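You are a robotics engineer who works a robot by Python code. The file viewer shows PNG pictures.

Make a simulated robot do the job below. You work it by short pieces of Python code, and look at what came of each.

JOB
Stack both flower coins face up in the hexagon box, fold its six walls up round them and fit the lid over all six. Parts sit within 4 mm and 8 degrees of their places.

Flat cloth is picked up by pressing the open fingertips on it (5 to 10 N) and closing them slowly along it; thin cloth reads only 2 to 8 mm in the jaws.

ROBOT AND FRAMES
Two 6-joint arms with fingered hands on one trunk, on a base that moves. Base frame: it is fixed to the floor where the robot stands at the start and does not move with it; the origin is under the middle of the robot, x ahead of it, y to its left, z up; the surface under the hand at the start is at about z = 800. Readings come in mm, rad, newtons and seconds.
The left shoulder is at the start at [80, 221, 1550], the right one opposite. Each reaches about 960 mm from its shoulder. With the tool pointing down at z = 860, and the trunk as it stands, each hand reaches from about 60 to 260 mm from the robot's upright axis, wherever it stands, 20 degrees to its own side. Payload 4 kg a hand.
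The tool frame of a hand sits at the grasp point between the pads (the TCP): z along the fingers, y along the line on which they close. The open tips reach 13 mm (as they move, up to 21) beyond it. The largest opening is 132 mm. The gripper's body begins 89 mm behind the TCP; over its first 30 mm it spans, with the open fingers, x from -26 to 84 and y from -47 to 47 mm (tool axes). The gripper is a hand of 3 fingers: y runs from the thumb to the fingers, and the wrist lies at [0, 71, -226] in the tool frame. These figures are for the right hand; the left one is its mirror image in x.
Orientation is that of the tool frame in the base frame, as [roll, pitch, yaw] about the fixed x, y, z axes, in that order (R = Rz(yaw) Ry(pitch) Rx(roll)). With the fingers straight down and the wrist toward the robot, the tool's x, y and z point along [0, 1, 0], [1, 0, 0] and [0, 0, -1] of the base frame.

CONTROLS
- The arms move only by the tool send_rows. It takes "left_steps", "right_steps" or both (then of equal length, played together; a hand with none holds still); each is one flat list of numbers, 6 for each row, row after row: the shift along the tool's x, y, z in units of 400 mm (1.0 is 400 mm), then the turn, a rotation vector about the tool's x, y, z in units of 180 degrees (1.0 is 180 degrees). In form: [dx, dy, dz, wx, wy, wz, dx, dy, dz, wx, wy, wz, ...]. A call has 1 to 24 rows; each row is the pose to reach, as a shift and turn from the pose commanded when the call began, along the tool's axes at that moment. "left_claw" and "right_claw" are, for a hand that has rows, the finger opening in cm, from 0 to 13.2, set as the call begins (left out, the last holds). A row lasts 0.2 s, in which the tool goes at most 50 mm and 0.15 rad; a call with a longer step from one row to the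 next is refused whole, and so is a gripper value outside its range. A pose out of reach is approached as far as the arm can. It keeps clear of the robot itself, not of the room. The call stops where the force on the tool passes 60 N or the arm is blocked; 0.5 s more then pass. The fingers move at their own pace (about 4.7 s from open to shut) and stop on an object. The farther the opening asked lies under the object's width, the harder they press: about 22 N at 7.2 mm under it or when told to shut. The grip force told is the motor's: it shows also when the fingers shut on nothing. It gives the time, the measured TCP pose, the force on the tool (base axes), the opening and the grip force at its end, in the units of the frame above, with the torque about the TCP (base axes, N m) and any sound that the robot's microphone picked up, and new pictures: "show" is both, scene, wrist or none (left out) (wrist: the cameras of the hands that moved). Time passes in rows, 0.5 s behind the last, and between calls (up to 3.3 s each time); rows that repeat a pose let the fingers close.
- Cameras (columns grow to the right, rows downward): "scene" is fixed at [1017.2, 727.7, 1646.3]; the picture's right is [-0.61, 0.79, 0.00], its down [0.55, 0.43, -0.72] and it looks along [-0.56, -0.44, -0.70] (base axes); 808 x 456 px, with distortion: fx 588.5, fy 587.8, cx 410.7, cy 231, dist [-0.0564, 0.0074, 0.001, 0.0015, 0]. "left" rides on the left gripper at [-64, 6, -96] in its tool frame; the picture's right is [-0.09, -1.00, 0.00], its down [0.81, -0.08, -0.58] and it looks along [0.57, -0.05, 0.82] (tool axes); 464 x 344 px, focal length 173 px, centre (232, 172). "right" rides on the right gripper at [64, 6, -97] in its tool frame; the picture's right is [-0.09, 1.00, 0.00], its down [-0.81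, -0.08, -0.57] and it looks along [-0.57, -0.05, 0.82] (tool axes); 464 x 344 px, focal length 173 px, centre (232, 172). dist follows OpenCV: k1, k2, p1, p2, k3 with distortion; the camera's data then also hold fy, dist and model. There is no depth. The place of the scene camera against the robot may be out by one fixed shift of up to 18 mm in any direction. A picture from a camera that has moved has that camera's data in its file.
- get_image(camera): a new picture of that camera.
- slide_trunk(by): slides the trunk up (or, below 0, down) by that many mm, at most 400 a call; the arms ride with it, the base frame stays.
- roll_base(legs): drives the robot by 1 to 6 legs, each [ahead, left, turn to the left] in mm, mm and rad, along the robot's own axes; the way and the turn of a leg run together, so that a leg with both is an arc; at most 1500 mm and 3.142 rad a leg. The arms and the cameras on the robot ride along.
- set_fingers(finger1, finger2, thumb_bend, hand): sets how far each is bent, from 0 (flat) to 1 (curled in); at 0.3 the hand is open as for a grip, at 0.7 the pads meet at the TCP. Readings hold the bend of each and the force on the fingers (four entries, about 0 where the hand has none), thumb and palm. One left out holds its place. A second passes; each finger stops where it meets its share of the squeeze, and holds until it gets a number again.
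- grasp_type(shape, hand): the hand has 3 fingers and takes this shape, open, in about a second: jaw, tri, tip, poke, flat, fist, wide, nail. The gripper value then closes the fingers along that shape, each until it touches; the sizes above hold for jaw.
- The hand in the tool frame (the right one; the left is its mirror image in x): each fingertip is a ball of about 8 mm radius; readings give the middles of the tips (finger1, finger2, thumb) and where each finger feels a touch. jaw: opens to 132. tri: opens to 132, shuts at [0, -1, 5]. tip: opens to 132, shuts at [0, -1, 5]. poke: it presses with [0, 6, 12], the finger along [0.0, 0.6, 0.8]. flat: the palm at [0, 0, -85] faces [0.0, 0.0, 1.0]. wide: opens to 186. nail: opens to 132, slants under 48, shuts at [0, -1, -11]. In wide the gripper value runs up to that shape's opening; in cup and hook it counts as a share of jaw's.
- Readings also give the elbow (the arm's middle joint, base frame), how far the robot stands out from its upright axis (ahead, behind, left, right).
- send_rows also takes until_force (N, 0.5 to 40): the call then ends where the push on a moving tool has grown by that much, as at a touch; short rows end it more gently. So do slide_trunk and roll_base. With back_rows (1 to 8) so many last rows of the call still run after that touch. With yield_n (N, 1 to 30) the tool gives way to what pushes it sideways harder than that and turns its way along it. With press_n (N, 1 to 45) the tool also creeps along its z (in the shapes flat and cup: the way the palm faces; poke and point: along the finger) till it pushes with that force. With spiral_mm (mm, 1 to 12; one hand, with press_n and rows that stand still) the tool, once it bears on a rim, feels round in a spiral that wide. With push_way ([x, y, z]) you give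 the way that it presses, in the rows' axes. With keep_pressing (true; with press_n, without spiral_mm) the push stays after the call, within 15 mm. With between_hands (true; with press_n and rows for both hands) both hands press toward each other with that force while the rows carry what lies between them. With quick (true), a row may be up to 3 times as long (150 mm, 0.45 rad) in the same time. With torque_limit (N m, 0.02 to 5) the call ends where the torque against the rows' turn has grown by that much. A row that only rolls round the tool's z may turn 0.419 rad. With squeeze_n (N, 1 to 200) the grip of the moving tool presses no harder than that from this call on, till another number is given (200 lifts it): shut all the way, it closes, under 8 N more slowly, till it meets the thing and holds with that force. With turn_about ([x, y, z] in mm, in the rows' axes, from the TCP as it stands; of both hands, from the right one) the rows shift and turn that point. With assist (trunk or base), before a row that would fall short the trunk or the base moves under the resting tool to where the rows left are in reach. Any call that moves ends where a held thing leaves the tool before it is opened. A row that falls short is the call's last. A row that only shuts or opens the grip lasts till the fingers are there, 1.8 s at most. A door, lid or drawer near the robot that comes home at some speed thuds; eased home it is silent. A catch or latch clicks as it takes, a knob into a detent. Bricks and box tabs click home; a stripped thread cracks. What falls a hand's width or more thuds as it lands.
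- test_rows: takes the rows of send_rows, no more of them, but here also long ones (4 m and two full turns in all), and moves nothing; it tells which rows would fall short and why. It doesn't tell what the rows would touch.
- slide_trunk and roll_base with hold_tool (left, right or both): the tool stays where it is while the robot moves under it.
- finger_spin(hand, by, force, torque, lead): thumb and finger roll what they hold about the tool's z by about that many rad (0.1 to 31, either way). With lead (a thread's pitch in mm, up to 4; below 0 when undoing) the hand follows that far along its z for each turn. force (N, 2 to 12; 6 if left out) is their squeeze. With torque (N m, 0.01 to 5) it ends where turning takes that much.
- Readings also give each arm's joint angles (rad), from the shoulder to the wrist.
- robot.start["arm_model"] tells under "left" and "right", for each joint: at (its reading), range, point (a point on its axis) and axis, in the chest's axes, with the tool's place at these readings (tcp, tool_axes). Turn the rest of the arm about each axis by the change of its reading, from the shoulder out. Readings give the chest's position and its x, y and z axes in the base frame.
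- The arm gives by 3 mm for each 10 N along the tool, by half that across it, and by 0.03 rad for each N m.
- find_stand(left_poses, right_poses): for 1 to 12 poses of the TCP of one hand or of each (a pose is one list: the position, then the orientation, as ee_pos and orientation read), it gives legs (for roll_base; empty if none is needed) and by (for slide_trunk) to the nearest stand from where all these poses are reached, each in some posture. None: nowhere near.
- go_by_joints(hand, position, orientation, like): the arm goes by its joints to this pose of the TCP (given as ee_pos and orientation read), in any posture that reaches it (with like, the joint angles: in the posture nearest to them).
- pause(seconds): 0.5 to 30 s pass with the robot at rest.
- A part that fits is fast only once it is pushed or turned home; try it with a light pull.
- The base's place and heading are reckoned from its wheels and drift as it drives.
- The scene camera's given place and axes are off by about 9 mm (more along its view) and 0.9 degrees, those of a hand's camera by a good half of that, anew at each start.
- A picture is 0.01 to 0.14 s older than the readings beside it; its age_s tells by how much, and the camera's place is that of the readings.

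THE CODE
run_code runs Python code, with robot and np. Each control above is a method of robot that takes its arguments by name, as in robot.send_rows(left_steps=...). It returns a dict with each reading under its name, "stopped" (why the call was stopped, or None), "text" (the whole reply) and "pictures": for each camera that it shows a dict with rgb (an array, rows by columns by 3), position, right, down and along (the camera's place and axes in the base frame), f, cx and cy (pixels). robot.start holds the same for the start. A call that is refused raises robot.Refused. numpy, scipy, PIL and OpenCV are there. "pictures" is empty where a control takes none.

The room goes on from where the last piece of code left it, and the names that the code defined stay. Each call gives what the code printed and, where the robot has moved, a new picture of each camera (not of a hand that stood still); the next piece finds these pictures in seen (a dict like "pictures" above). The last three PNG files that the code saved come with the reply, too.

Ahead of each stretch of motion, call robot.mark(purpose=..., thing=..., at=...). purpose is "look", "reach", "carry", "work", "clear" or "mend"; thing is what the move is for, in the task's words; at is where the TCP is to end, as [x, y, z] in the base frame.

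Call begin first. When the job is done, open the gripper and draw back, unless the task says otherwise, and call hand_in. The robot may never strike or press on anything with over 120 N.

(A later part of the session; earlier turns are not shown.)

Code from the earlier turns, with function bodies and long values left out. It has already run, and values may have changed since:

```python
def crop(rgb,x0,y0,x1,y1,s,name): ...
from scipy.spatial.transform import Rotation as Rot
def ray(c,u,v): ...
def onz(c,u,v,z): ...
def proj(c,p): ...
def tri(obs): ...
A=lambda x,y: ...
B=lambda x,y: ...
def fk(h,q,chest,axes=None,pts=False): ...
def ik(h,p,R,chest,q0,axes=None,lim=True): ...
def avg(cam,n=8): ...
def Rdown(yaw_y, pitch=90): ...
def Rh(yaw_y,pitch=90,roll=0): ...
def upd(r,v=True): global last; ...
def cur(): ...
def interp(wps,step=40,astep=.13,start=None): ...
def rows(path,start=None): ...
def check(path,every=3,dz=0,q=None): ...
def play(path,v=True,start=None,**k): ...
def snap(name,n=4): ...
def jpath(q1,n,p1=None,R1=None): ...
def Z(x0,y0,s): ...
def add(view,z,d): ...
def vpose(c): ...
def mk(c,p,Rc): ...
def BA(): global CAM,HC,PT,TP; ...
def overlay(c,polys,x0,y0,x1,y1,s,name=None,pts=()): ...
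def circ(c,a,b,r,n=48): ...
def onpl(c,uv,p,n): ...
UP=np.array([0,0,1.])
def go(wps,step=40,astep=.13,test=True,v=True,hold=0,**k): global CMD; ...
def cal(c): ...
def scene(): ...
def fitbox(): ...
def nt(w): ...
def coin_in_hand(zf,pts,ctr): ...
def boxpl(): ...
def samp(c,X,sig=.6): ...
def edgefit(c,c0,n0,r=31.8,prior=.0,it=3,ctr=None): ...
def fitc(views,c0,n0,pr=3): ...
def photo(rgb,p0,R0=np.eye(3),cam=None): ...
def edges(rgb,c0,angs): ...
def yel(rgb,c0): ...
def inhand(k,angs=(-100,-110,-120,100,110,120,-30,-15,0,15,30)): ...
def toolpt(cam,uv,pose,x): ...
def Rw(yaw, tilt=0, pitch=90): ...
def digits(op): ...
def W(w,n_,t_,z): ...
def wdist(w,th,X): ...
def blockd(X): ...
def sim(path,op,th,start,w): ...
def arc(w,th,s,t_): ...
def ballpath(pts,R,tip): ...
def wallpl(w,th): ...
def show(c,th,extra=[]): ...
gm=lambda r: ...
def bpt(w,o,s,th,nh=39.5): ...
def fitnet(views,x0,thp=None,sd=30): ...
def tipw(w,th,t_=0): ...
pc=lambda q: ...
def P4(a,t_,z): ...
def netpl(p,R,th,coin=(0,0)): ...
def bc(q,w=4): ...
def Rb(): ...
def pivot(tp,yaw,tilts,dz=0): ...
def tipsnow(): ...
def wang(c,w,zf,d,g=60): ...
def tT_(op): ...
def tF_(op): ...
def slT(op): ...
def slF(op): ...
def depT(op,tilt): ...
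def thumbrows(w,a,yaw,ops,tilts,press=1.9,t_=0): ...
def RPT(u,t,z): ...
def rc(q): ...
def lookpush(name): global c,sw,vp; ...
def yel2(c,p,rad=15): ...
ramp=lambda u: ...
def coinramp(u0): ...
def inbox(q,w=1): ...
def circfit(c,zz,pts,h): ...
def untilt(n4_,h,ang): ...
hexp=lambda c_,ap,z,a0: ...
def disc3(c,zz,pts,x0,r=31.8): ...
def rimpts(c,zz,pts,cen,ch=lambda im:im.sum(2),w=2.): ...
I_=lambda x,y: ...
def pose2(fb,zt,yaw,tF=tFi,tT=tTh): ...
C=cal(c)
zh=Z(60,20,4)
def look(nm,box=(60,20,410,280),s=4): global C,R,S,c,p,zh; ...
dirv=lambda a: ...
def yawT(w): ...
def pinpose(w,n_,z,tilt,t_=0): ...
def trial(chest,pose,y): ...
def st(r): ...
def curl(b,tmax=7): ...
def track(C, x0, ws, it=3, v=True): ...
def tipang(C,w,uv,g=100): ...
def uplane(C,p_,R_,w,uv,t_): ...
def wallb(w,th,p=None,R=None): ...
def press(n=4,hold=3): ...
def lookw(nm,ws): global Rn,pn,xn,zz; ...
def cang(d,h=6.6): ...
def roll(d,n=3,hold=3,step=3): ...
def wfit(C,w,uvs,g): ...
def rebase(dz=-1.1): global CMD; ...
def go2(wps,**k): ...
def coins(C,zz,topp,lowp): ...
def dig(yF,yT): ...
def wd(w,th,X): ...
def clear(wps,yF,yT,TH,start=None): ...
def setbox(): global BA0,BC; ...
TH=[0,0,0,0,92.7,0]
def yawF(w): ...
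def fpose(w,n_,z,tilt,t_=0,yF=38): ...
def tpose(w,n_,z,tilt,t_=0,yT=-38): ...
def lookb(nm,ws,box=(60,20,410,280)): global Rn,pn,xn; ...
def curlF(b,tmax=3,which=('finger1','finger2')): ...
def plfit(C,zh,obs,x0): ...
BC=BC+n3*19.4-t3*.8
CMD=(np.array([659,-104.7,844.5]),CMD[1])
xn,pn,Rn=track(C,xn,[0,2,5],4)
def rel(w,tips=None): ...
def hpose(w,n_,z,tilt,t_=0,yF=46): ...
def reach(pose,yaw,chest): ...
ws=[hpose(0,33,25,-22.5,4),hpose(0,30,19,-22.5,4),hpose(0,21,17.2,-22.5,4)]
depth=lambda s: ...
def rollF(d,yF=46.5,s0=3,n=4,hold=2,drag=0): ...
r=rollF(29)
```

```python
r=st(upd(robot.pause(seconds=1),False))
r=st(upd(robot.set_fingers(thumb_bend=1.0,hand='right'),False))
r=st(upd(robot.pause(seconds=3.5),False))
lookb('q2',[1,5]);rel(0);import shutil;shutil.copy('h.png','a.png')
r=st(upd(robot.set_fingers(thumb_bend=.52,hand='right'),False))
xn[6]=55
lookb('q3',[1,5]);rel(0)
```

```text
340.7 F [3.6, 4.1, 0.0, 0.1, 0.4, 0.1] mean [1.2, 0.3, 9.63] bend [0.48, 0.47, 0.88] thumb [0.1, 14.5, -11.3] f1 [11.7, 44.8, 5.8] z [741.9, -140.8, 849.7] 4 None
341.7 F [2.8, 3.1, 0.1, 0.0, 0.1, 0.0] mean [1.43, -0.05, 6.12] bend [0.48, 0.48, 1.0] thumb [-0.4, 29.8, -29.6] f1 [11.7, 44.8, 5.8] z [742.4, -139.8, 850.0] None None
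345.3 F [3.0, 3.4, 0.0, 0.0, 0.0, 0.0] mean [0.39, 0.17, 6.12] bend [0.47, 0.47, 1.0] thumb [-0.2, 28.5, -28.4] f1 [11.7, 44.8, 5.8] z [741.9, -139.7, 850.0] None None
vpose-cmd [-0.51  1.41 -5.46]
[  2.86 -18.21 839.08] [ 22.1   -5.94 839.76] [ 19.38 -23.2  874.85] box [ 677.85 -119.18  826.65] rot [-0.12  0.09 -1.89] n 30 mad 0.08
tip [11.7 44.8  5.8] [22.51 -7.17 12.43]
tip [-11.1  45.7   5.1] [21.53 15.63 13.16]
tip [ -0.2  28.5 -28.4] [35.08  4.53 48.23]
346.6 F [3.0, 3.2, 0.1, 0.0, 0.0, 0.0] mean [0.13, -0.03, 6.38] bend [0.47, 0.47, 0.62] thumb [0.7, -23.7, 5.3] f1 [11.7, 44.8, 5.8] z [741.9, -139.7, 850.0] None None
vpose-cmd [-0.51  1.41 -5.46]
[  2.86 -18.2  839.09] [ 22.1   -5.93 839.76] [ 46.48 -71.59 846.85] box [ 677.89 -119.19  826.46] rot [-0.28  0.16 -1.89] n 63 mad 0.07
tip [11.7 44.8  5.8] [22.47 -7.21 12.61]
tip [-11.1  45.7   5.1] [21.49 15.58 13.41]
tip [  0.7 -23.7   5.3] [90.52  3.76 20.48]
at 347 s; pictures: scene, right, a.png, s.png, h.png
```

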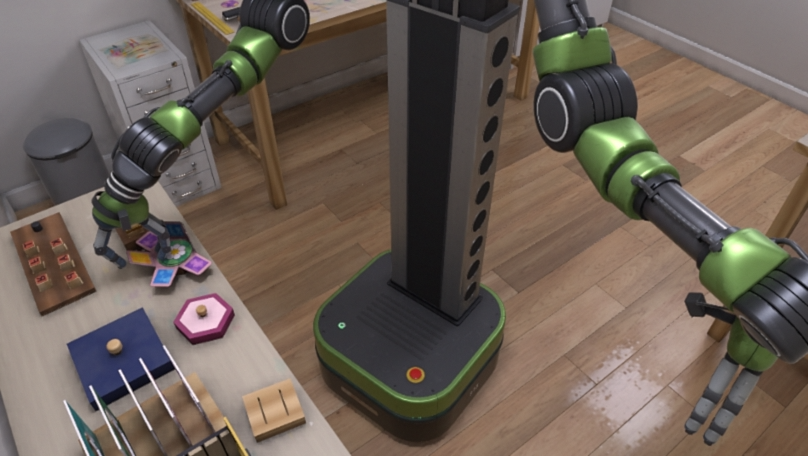

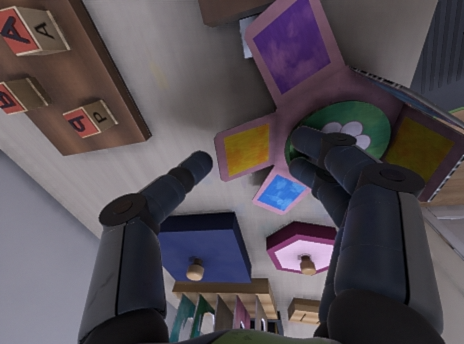

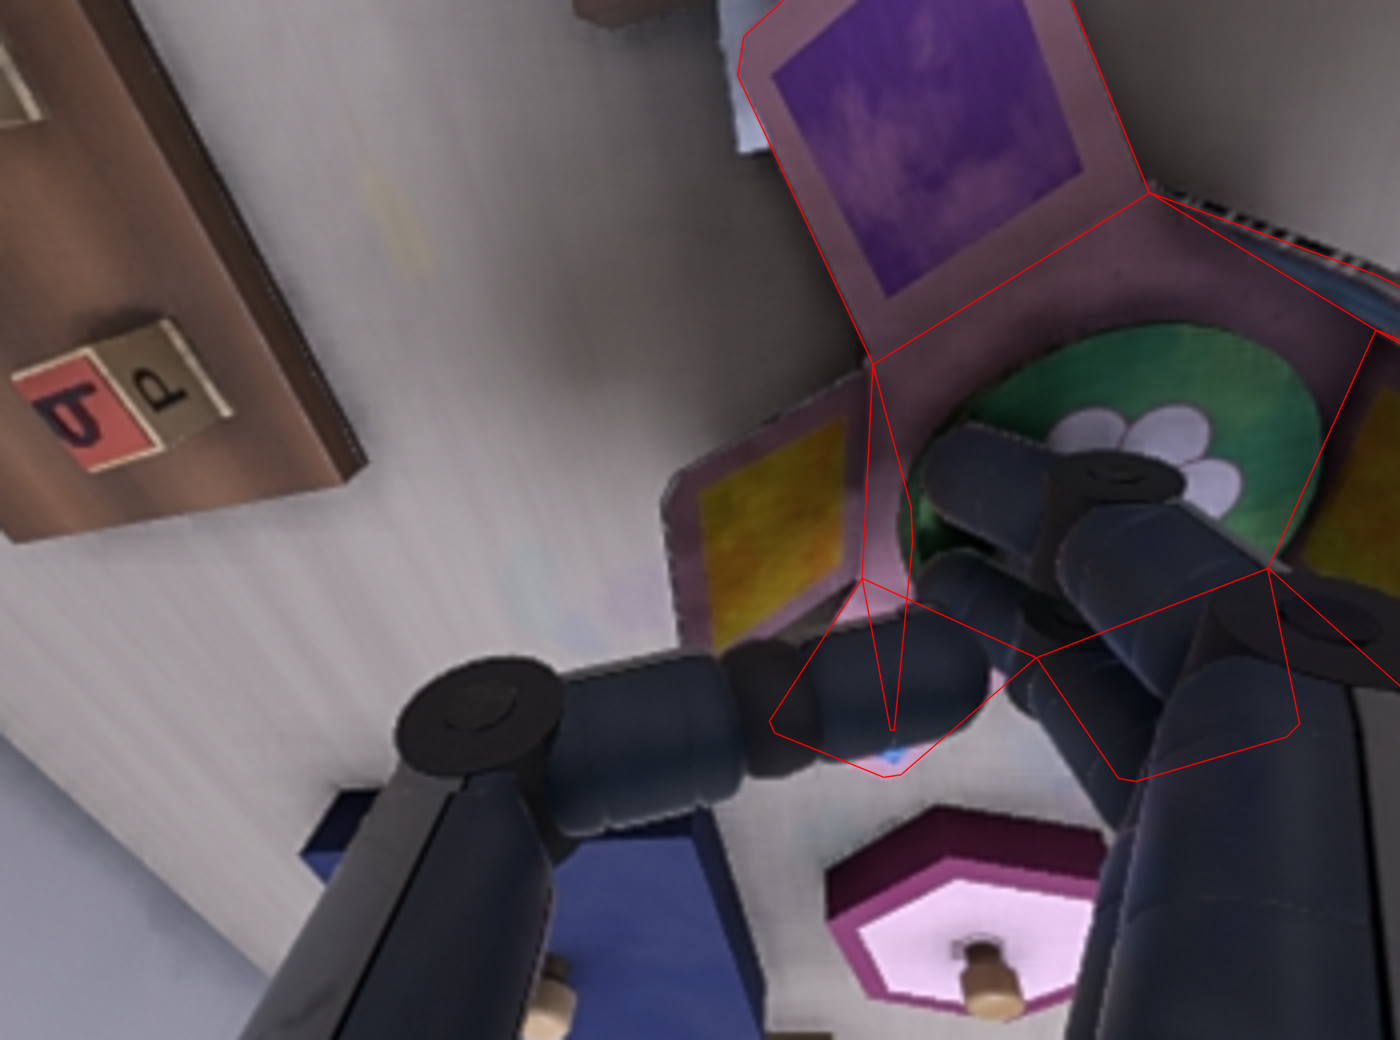

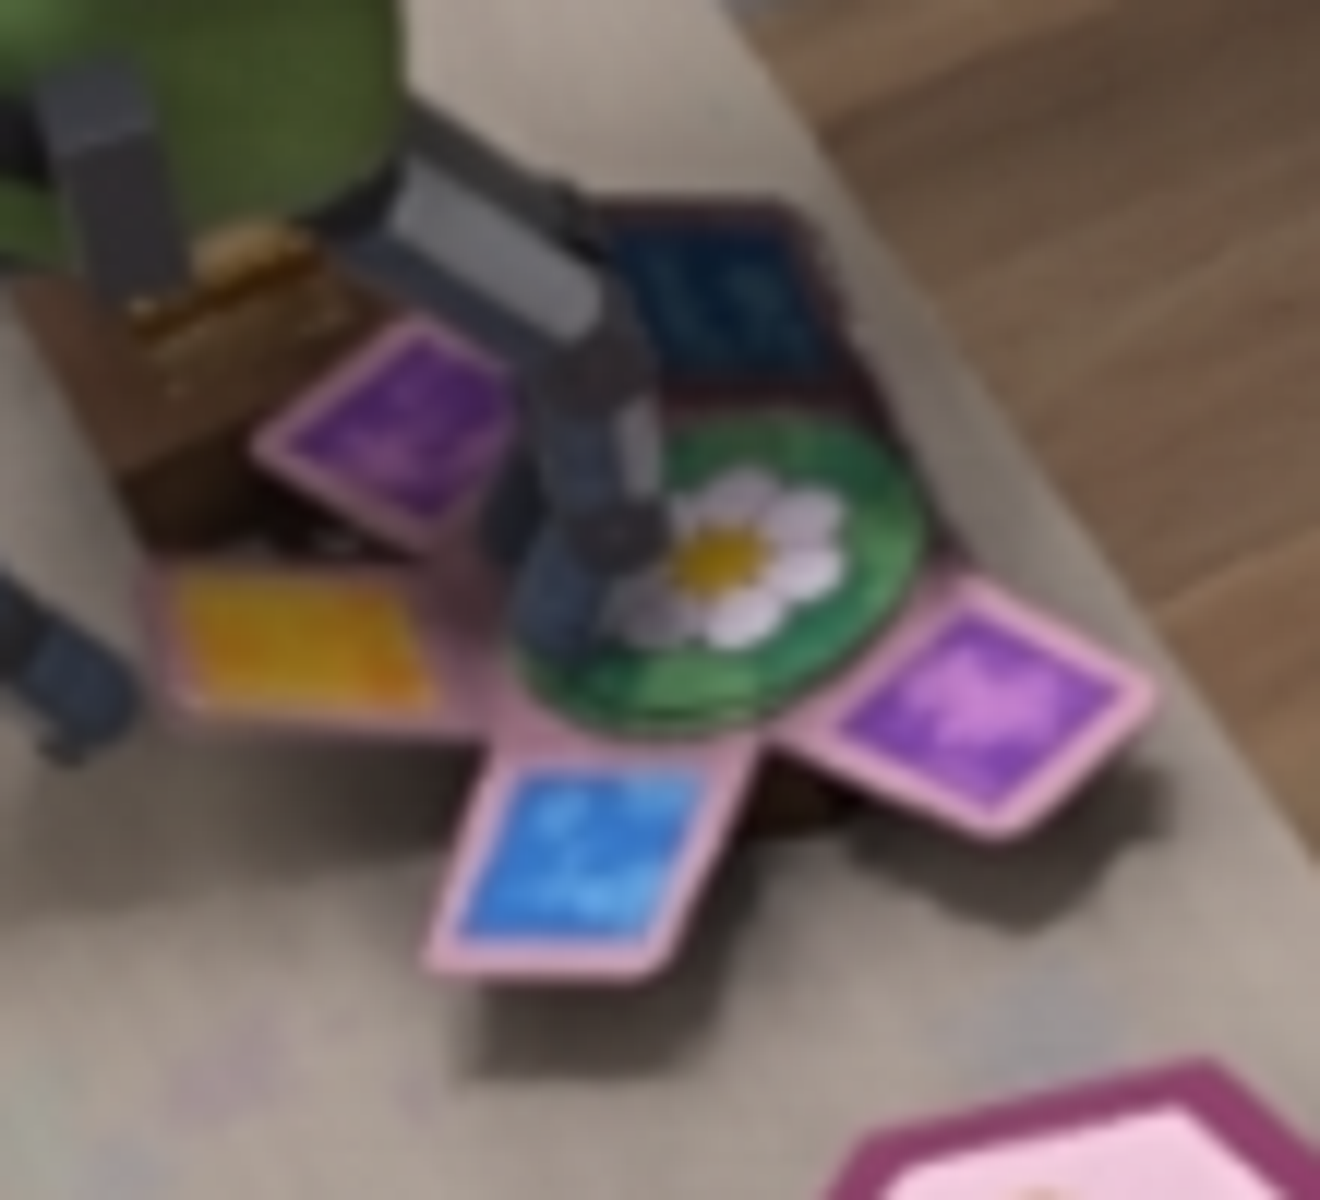

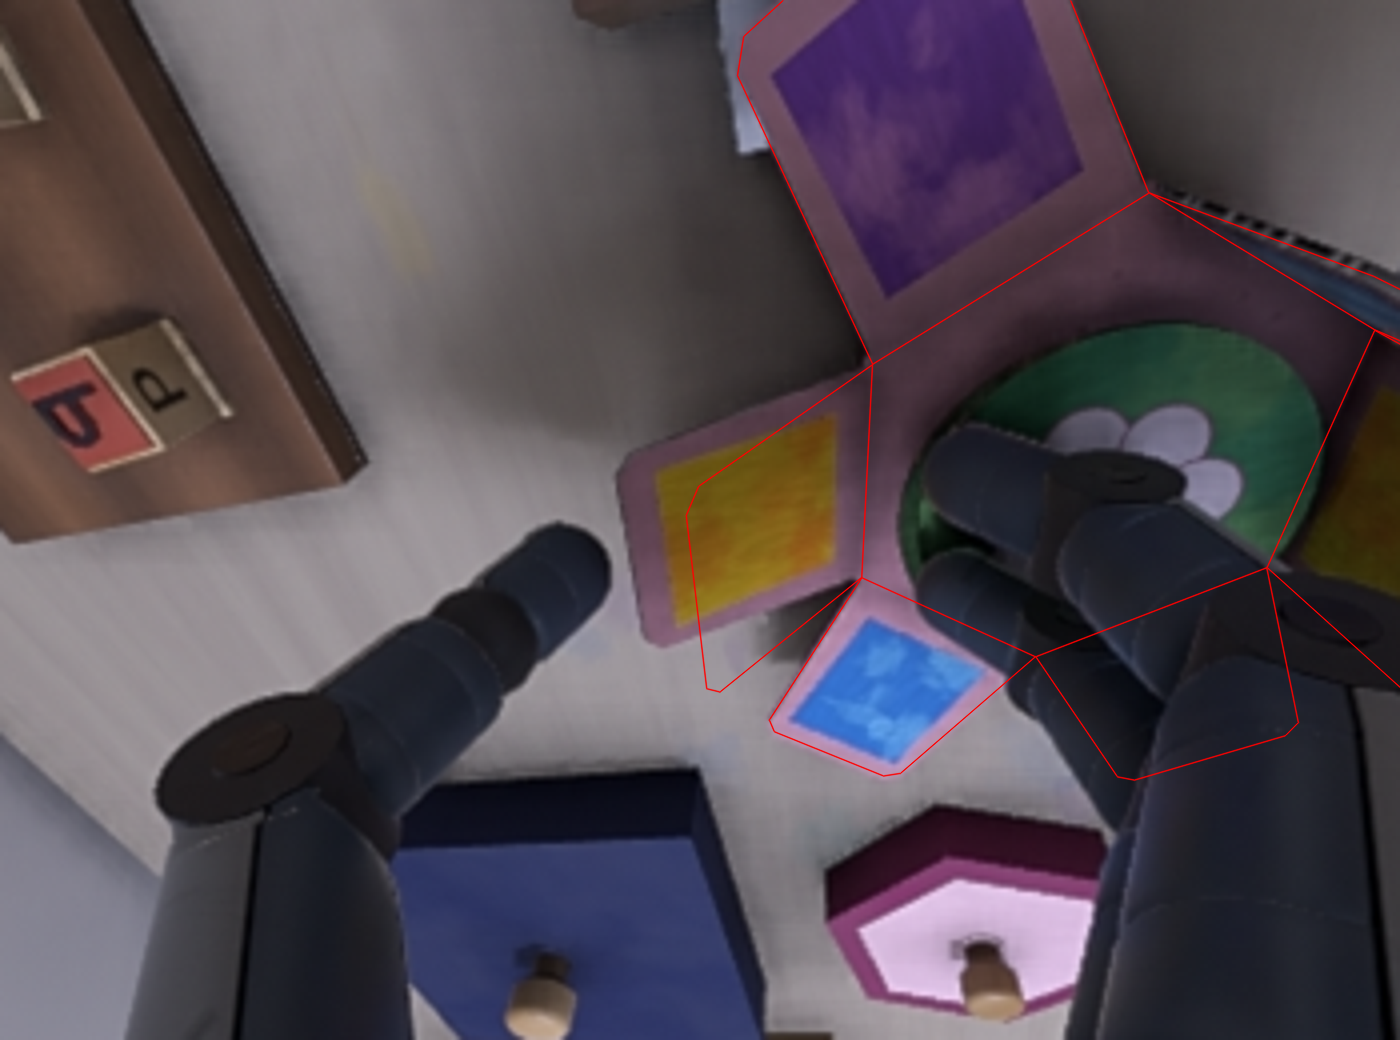

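```python
print(tipang(C,0,zh(628,560),35))
robot.mark(purpose='mend',thing='wall of the hexagon box',at=CMD[0].tolist())
r=st(upd(robot.set_fingers(thumb_bend=.88,hand='right'),False))
r=st(upd(robot.pause(seconds=4),False))
xn[6]=80
lookb('q4',[1,5]);rel(0)
```

```text
33.5
347.9 F [3.0, 3.6, 0.1, 0.0, 0.3, 0.0] mean [0.1, -0.18, 6.26] bend [0.47, 0.47, 0.88] thumb [-0.4, 13.8, -11.1] f1 [11.7, 44.8, 5.8] z [741.9, -139.7, 850.0] None None
351.9 F [2.6, 3.8, 0.0, 0.0, 0.2, 0.0] mean [0.31, -0.09, 6.28] bend [0.47, 0.47, 0.88] thumb [-0.6, 14.5, -12.3] f1 [11.7, 44.8, 5.8] z [741.9, -139.7, 850.0] None None
vpose-cmd [-0.47  1.42 -5.46]
[  2.9  -18.23 839.09] [ 22.14  -5.96 839.77] [ 27.63 -36.51 860.32] box [ 677.71 -119.1   826.51] rot [-0.31  0.16 -1.91] n 56 mad 0.06
tip [11.7 44.8  5.8] [22.71 -7.2  12.56]
tip [-11.1  45.7   5.1] [21.72 15.59 13.37]
tip [ -0.6  14.5 -12.3] [50.91  4.93 33.88]
at 352 s; pictures: scene, right, s.png, h.png
```

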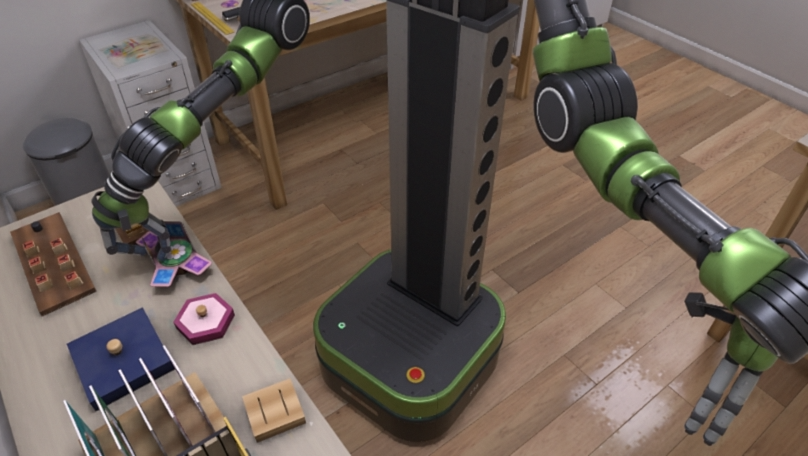

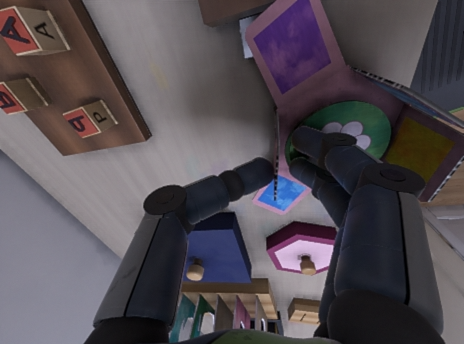

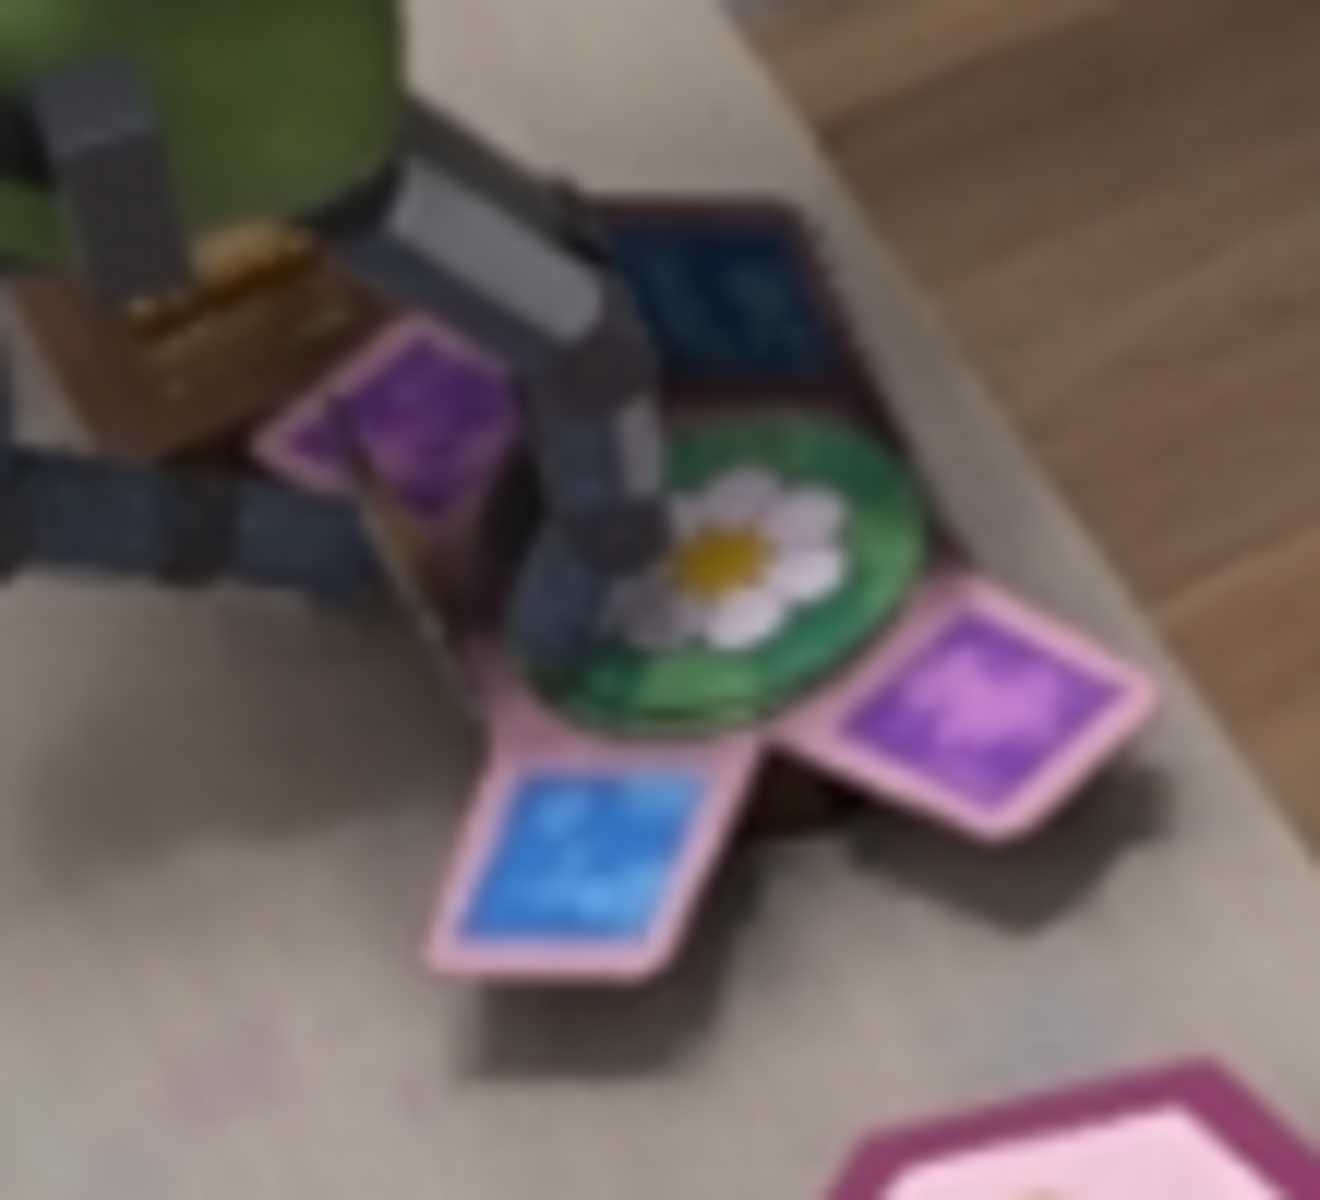

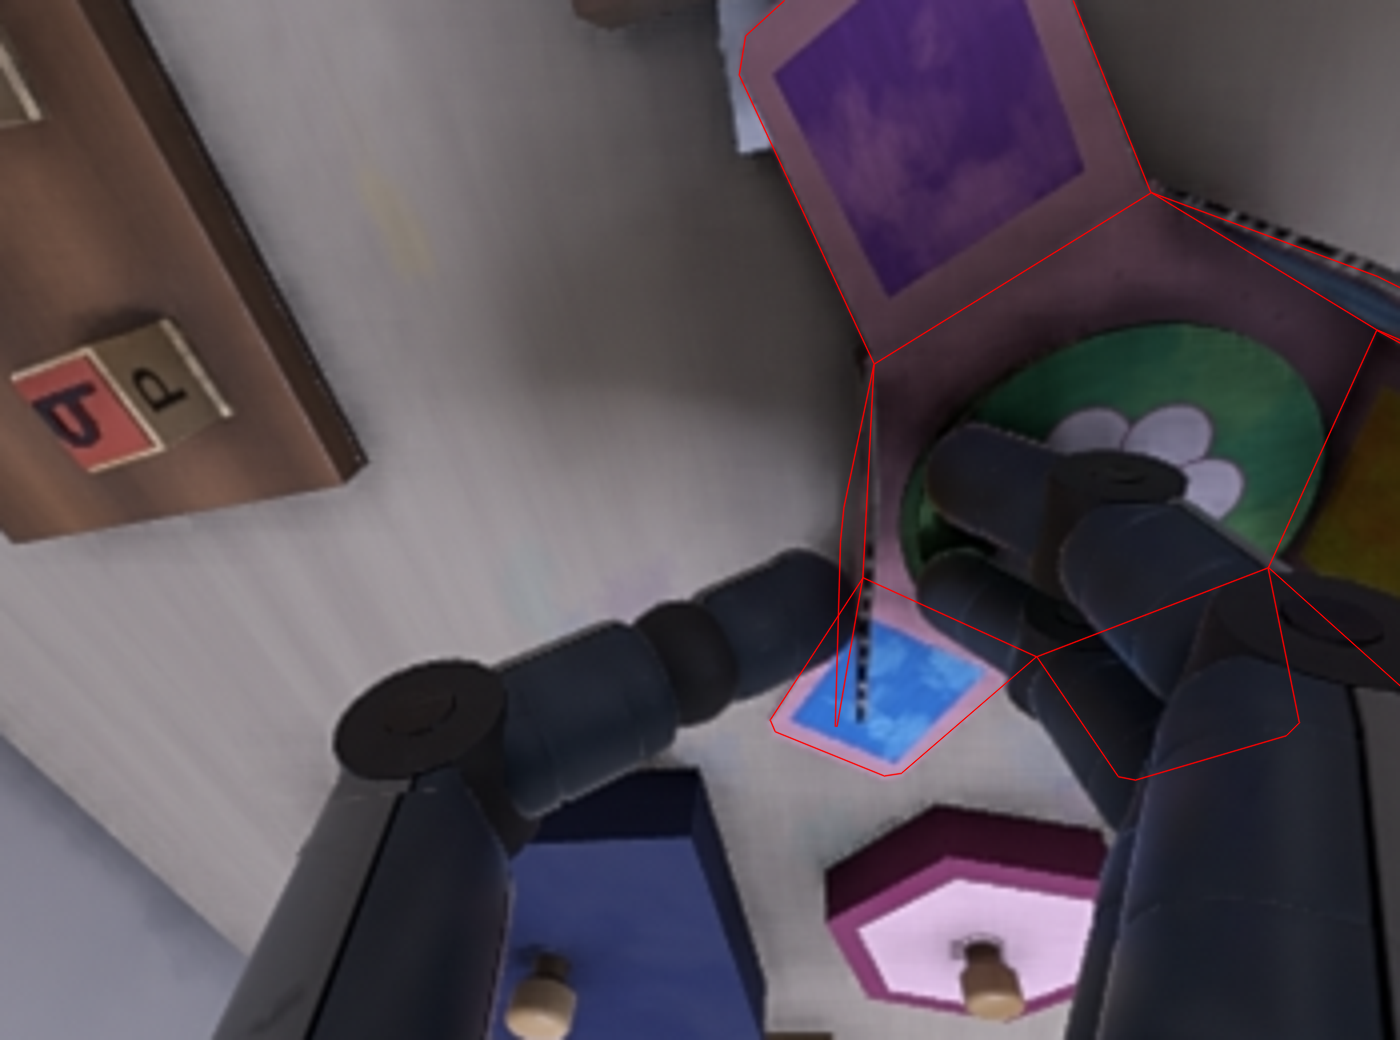

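```python
print(coins(C,zh,[(1170,322),(1270,352),(1322,440),(1310,510),(1050,352),(985,400),(918,515)],[(901,520),(912,478),(908,565)]))
setbox();BC[2]=826.4
tgt=hpose(0,-13,18.3,-3,4,37)
robot.mark(purpose='reach',thing='wall of the hexagon box',at=tgt[0].tolist())
r=st(upd(robot.set_fingers(thumb_bend=.52,hand='right'),False))
rebase(-1.5)
r=st(go2([(CMD[0]+UP*7,None)]))
w1=hpose(0,12,20,0,4,37)
r=st(go([w1+(5,)],v=False,hold=1,right_claw=5.8))
r=st(upd(robot.set_fingers(thumb_bend=.43,hand='right'),False))
xn[6]=50
lookb('q5',[1,5]);rel(0)
```

```text
top (array([2.98, 4.95]), array([ 0.16, -0.44, -0.19,  0.54,  0.39, -0.08,  0.01])) low (array([4.98, 3.54]), array([ 0.17, -0.1 , -0.08]))
top room per wall [np.float64(2.8), np.float64(-3.0), np.float64(-5.8), np.float64(-2.8), np.float64(3.0), np.float64(5.8)]
low room per wall [np.float64(0.6), np.float64(-5.0), np.float64(-5.6), np.float64(-0.6), np.float64(5.0), np.float64(5.6)]
(array([2.98, 4.95]), array([4.98, 3.54]))
353.3 F [2.5, 3.8, 0.0, 0.0, 0.1, 0.1] mean [0.43, -0.01, 6.29] bend [0.47, 0.47, 0.56] thumb [-0.2, -34.4, 4.2] f1 [11.7, 44.8, 5.8] z [741.9, -139.7, 850.0] None None
  read-cmd [0. 0. 0.] [0. 0. 0.]
stopped in row 1 (right hand): the held thing left the tool; the commanded pose is now the measured one
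  read-cmd [2.18 1.32 0.18] [0. 0. 0.]
354.8 F [0.0, 0.0, 0.0, 0.1, 0.0, 0.1] mean None bend [0.47, 0.47, 0.52] thumb [0.2, -38.7, 4.0] f1 [11.6, 45.5, 4.5] z [743.3, -138.8, 855.3] None None
  read-cmd [ 1.33  1.77 -1.6 ] [-0.09 -0.06  0.14]
356.0 F [0.0, 0.0, 0.1, 0.0, 0.0, 0.0] mean None bend [0.52, 0.53, 0.53] thumb [-0.4, -37.9, 4.6] f1 [12.1, 36.9, 5.3] z [725.9, -132.2, 849.8] None None
356.9 F [0.0, 0.0, 0.0, 0.0, 0.1, 0.0] mean [-0.1, 0.34, 0.07] bend [0.53, 0.52, 0.43] thumb [0.0, -54.1, 3.6] f1 [12.1, 36.9, 5.3] z [725.7, -132.3, 849.7] None None
vpose-cmd [ 0.95  1.55 -1.75]
[  0.74 -13.9  844.23] [ 20.94  -1.09 843.57] [ 56.71 -86.66 846.26] box [ 677.75 -119.05  826.01] rot [-0.14  0.1  -1.97] n 72 mad 0.08
tip [12.1 36.9  5.3] [12.38 -6.41 18.21]
tip [-11.8  37.9   5.9] [11.36 17.49 17.62]
tip [  0.  -54.1   3.6] [103.36   5.76  20.35]
at 357 s; pictures: scene, right, s.png, h.png
```

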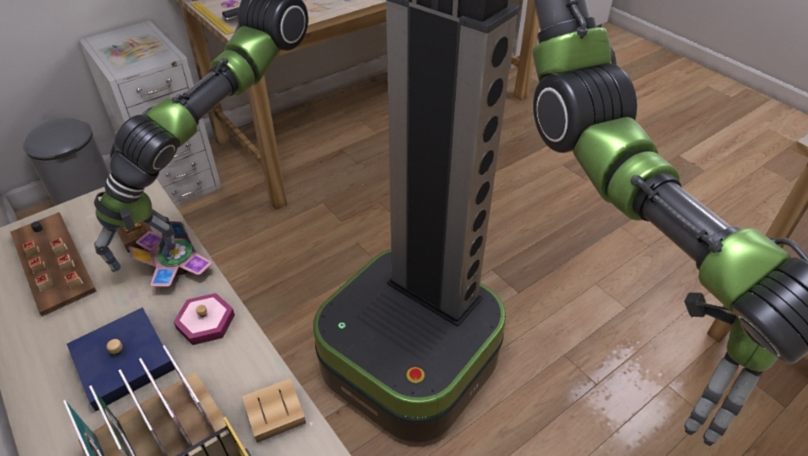

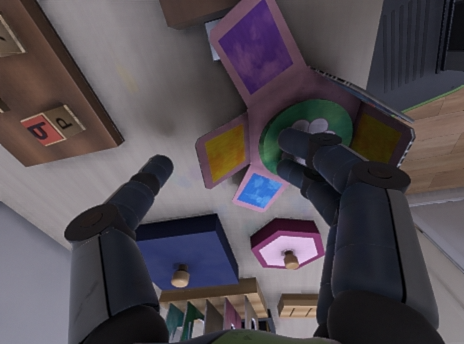

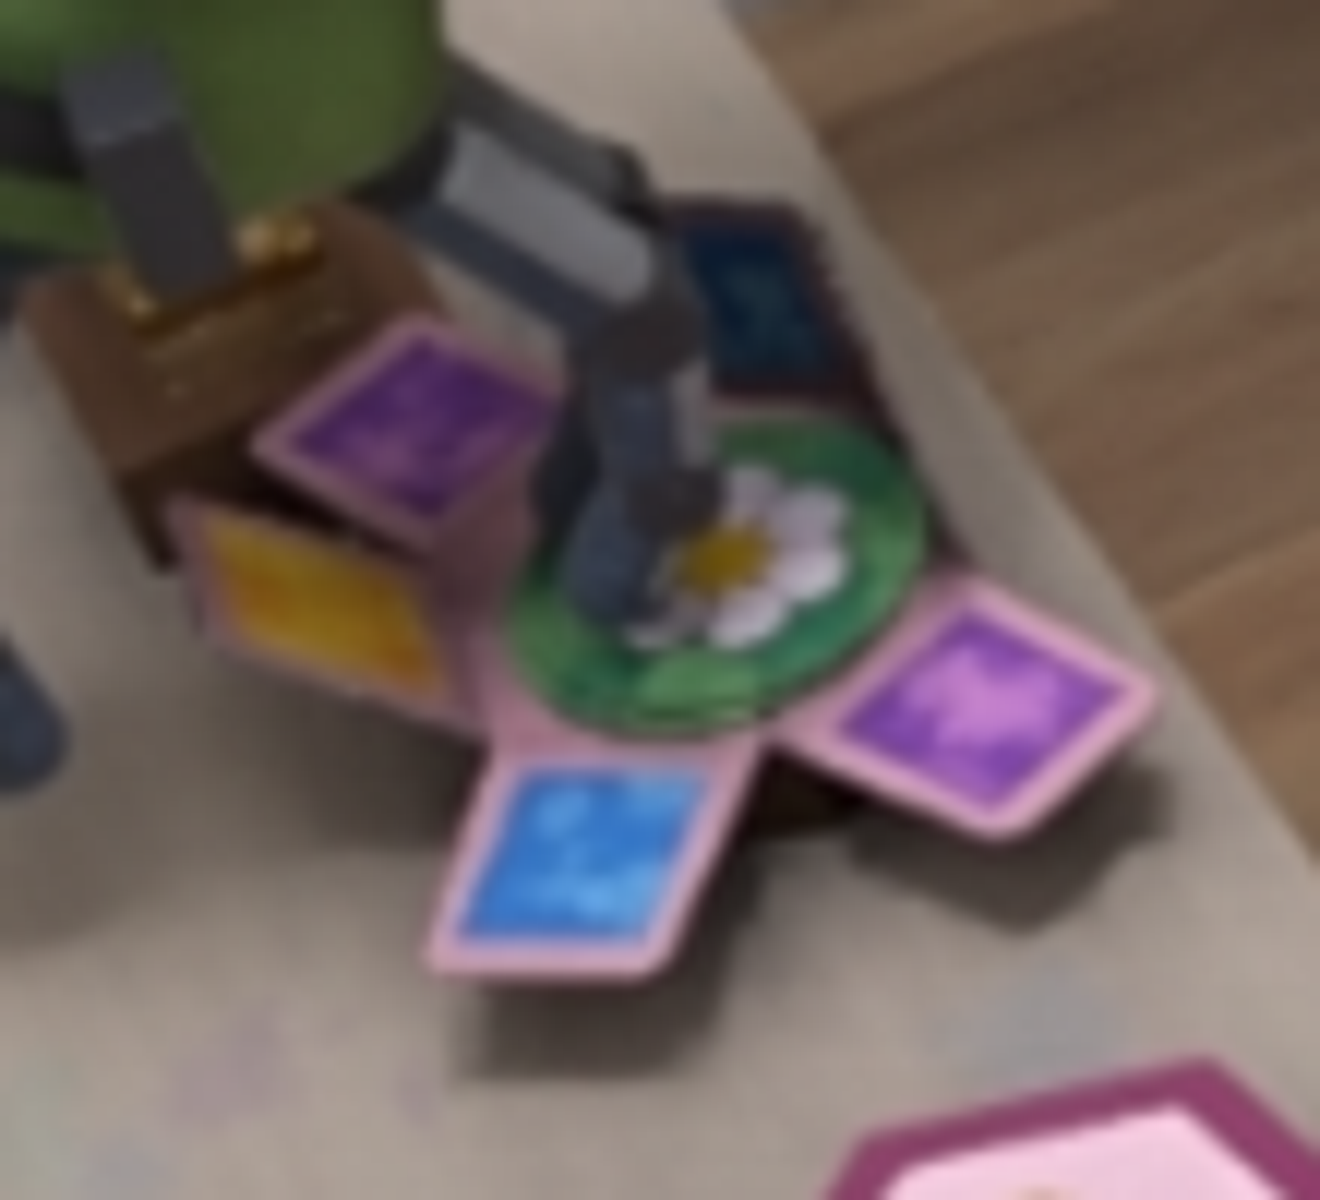

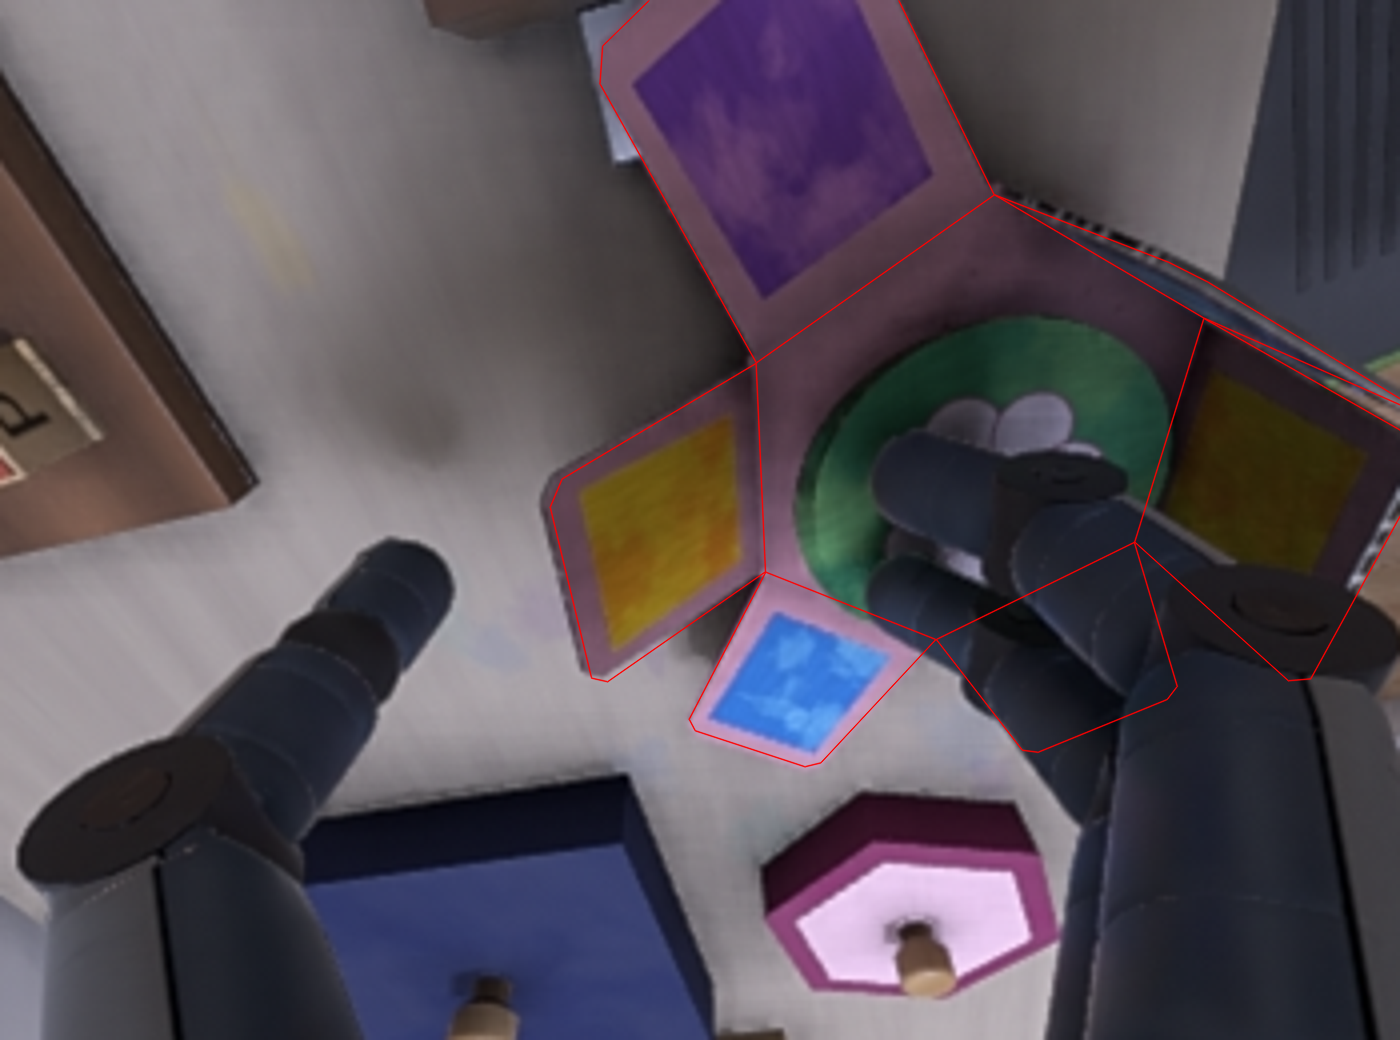

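```python
xn[6]=TH[0]=49
print(coins(C,zh,[(1040,317),(1125,345),(1168,420),(1160,490),(920,348),(850,410),(816,490),(830,560)],[(797,520),(803,465),(815,580)]))
setbox();BC[2]=826.2;rebase(0)
w1=hpose(0,-10.5,18,-3,4.5,37);w2=hpose(0,-13,14.5,-3,4.5,37)
clear([w1,w2],37,-54,TH)
r=st(go([w1+(5,)],v=False))
r=press(3)
lookb('q6',[1,5]);rel(0)
crop(C['rgb'],190,90,340,220,8,'a.png');zz=Z(190,90,8)
```

```text
top (array([2.67, 5.63]), array([-0.23, -0.31, -0.47, -0.38,  0.13,  0.18, -0.08, -1.23])) low (array([5.86, 3.89]), array([-0.28,  0.17,  0.13]))
top room per wall [np.float64(3.5), np.float64(-2.7), np.float64(-6.2), np.float64(-3.5), np.float64(2.7), np.float64(6.2)]
low room per wall [np.float64(0.4), np.float64(-5.9), np.float64(-6.3), np.float64(-0.4), np.float64(5.9), np.float64(6.3)]
(array([2.67, 5.63]), array([5.86, 3.89]))
0 walls [ 4.7 17.  17.4  2.   7.5 24.4] block 67 table 31.6 coin 4.0
1 walls [ 2.7 25.  14.1 -0.8  6.2 32.2] block 68 table 28.1 coin 0.5
  read-cmd [-0.77 -1.37  1.94] [-0.09 -0.07  0.02]
358.4 F [0.0, 0.1, 0.0, 0.0, 0.1, 0.1] mean None bend [0.53, 0.52, 0.43] thumb [0.0, -54.1, 3.6] f1 [12.1, 36.9, 5.3] z [703.4, -126.4, 849.2] None None
  read-cmd [-0.07 -1.47 -0.96] [-0.05  0.03  0.02]
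359.5 F [0.0, 0.1, 0.0, 0.0, 0.0, 0.0] mean [-0.1, 0.05, -0.13] bend [0.53, 0.52, 0.43] thumb [0.0, -54.1, 3.6] f1 [12.1, 36.9, 5.3] z [704.1, -126.5, 846.3] 3 None
vpose-cmd [-0.9  -1.32 -1.19]
[-13.34   4.69 842.74] [  6.83  17.56 842.15] [ 42.7  -67.97 839.63] box [ 677.4  -119.89  827.47] rot [ 0.04  0.02 -1.95] n 72 mad 0.07
tip [12.1 36.9  5.3] [-10.74  -8.27  15.27]
tip [-11.8  37.9   5.9] [-11.78  15.62  14.67]
tip [  0.  -54.1   3.6] [80.22  3.88 12.2 ]
at 359 s; pictures: scene, right, s.png, h.png, a.png
```

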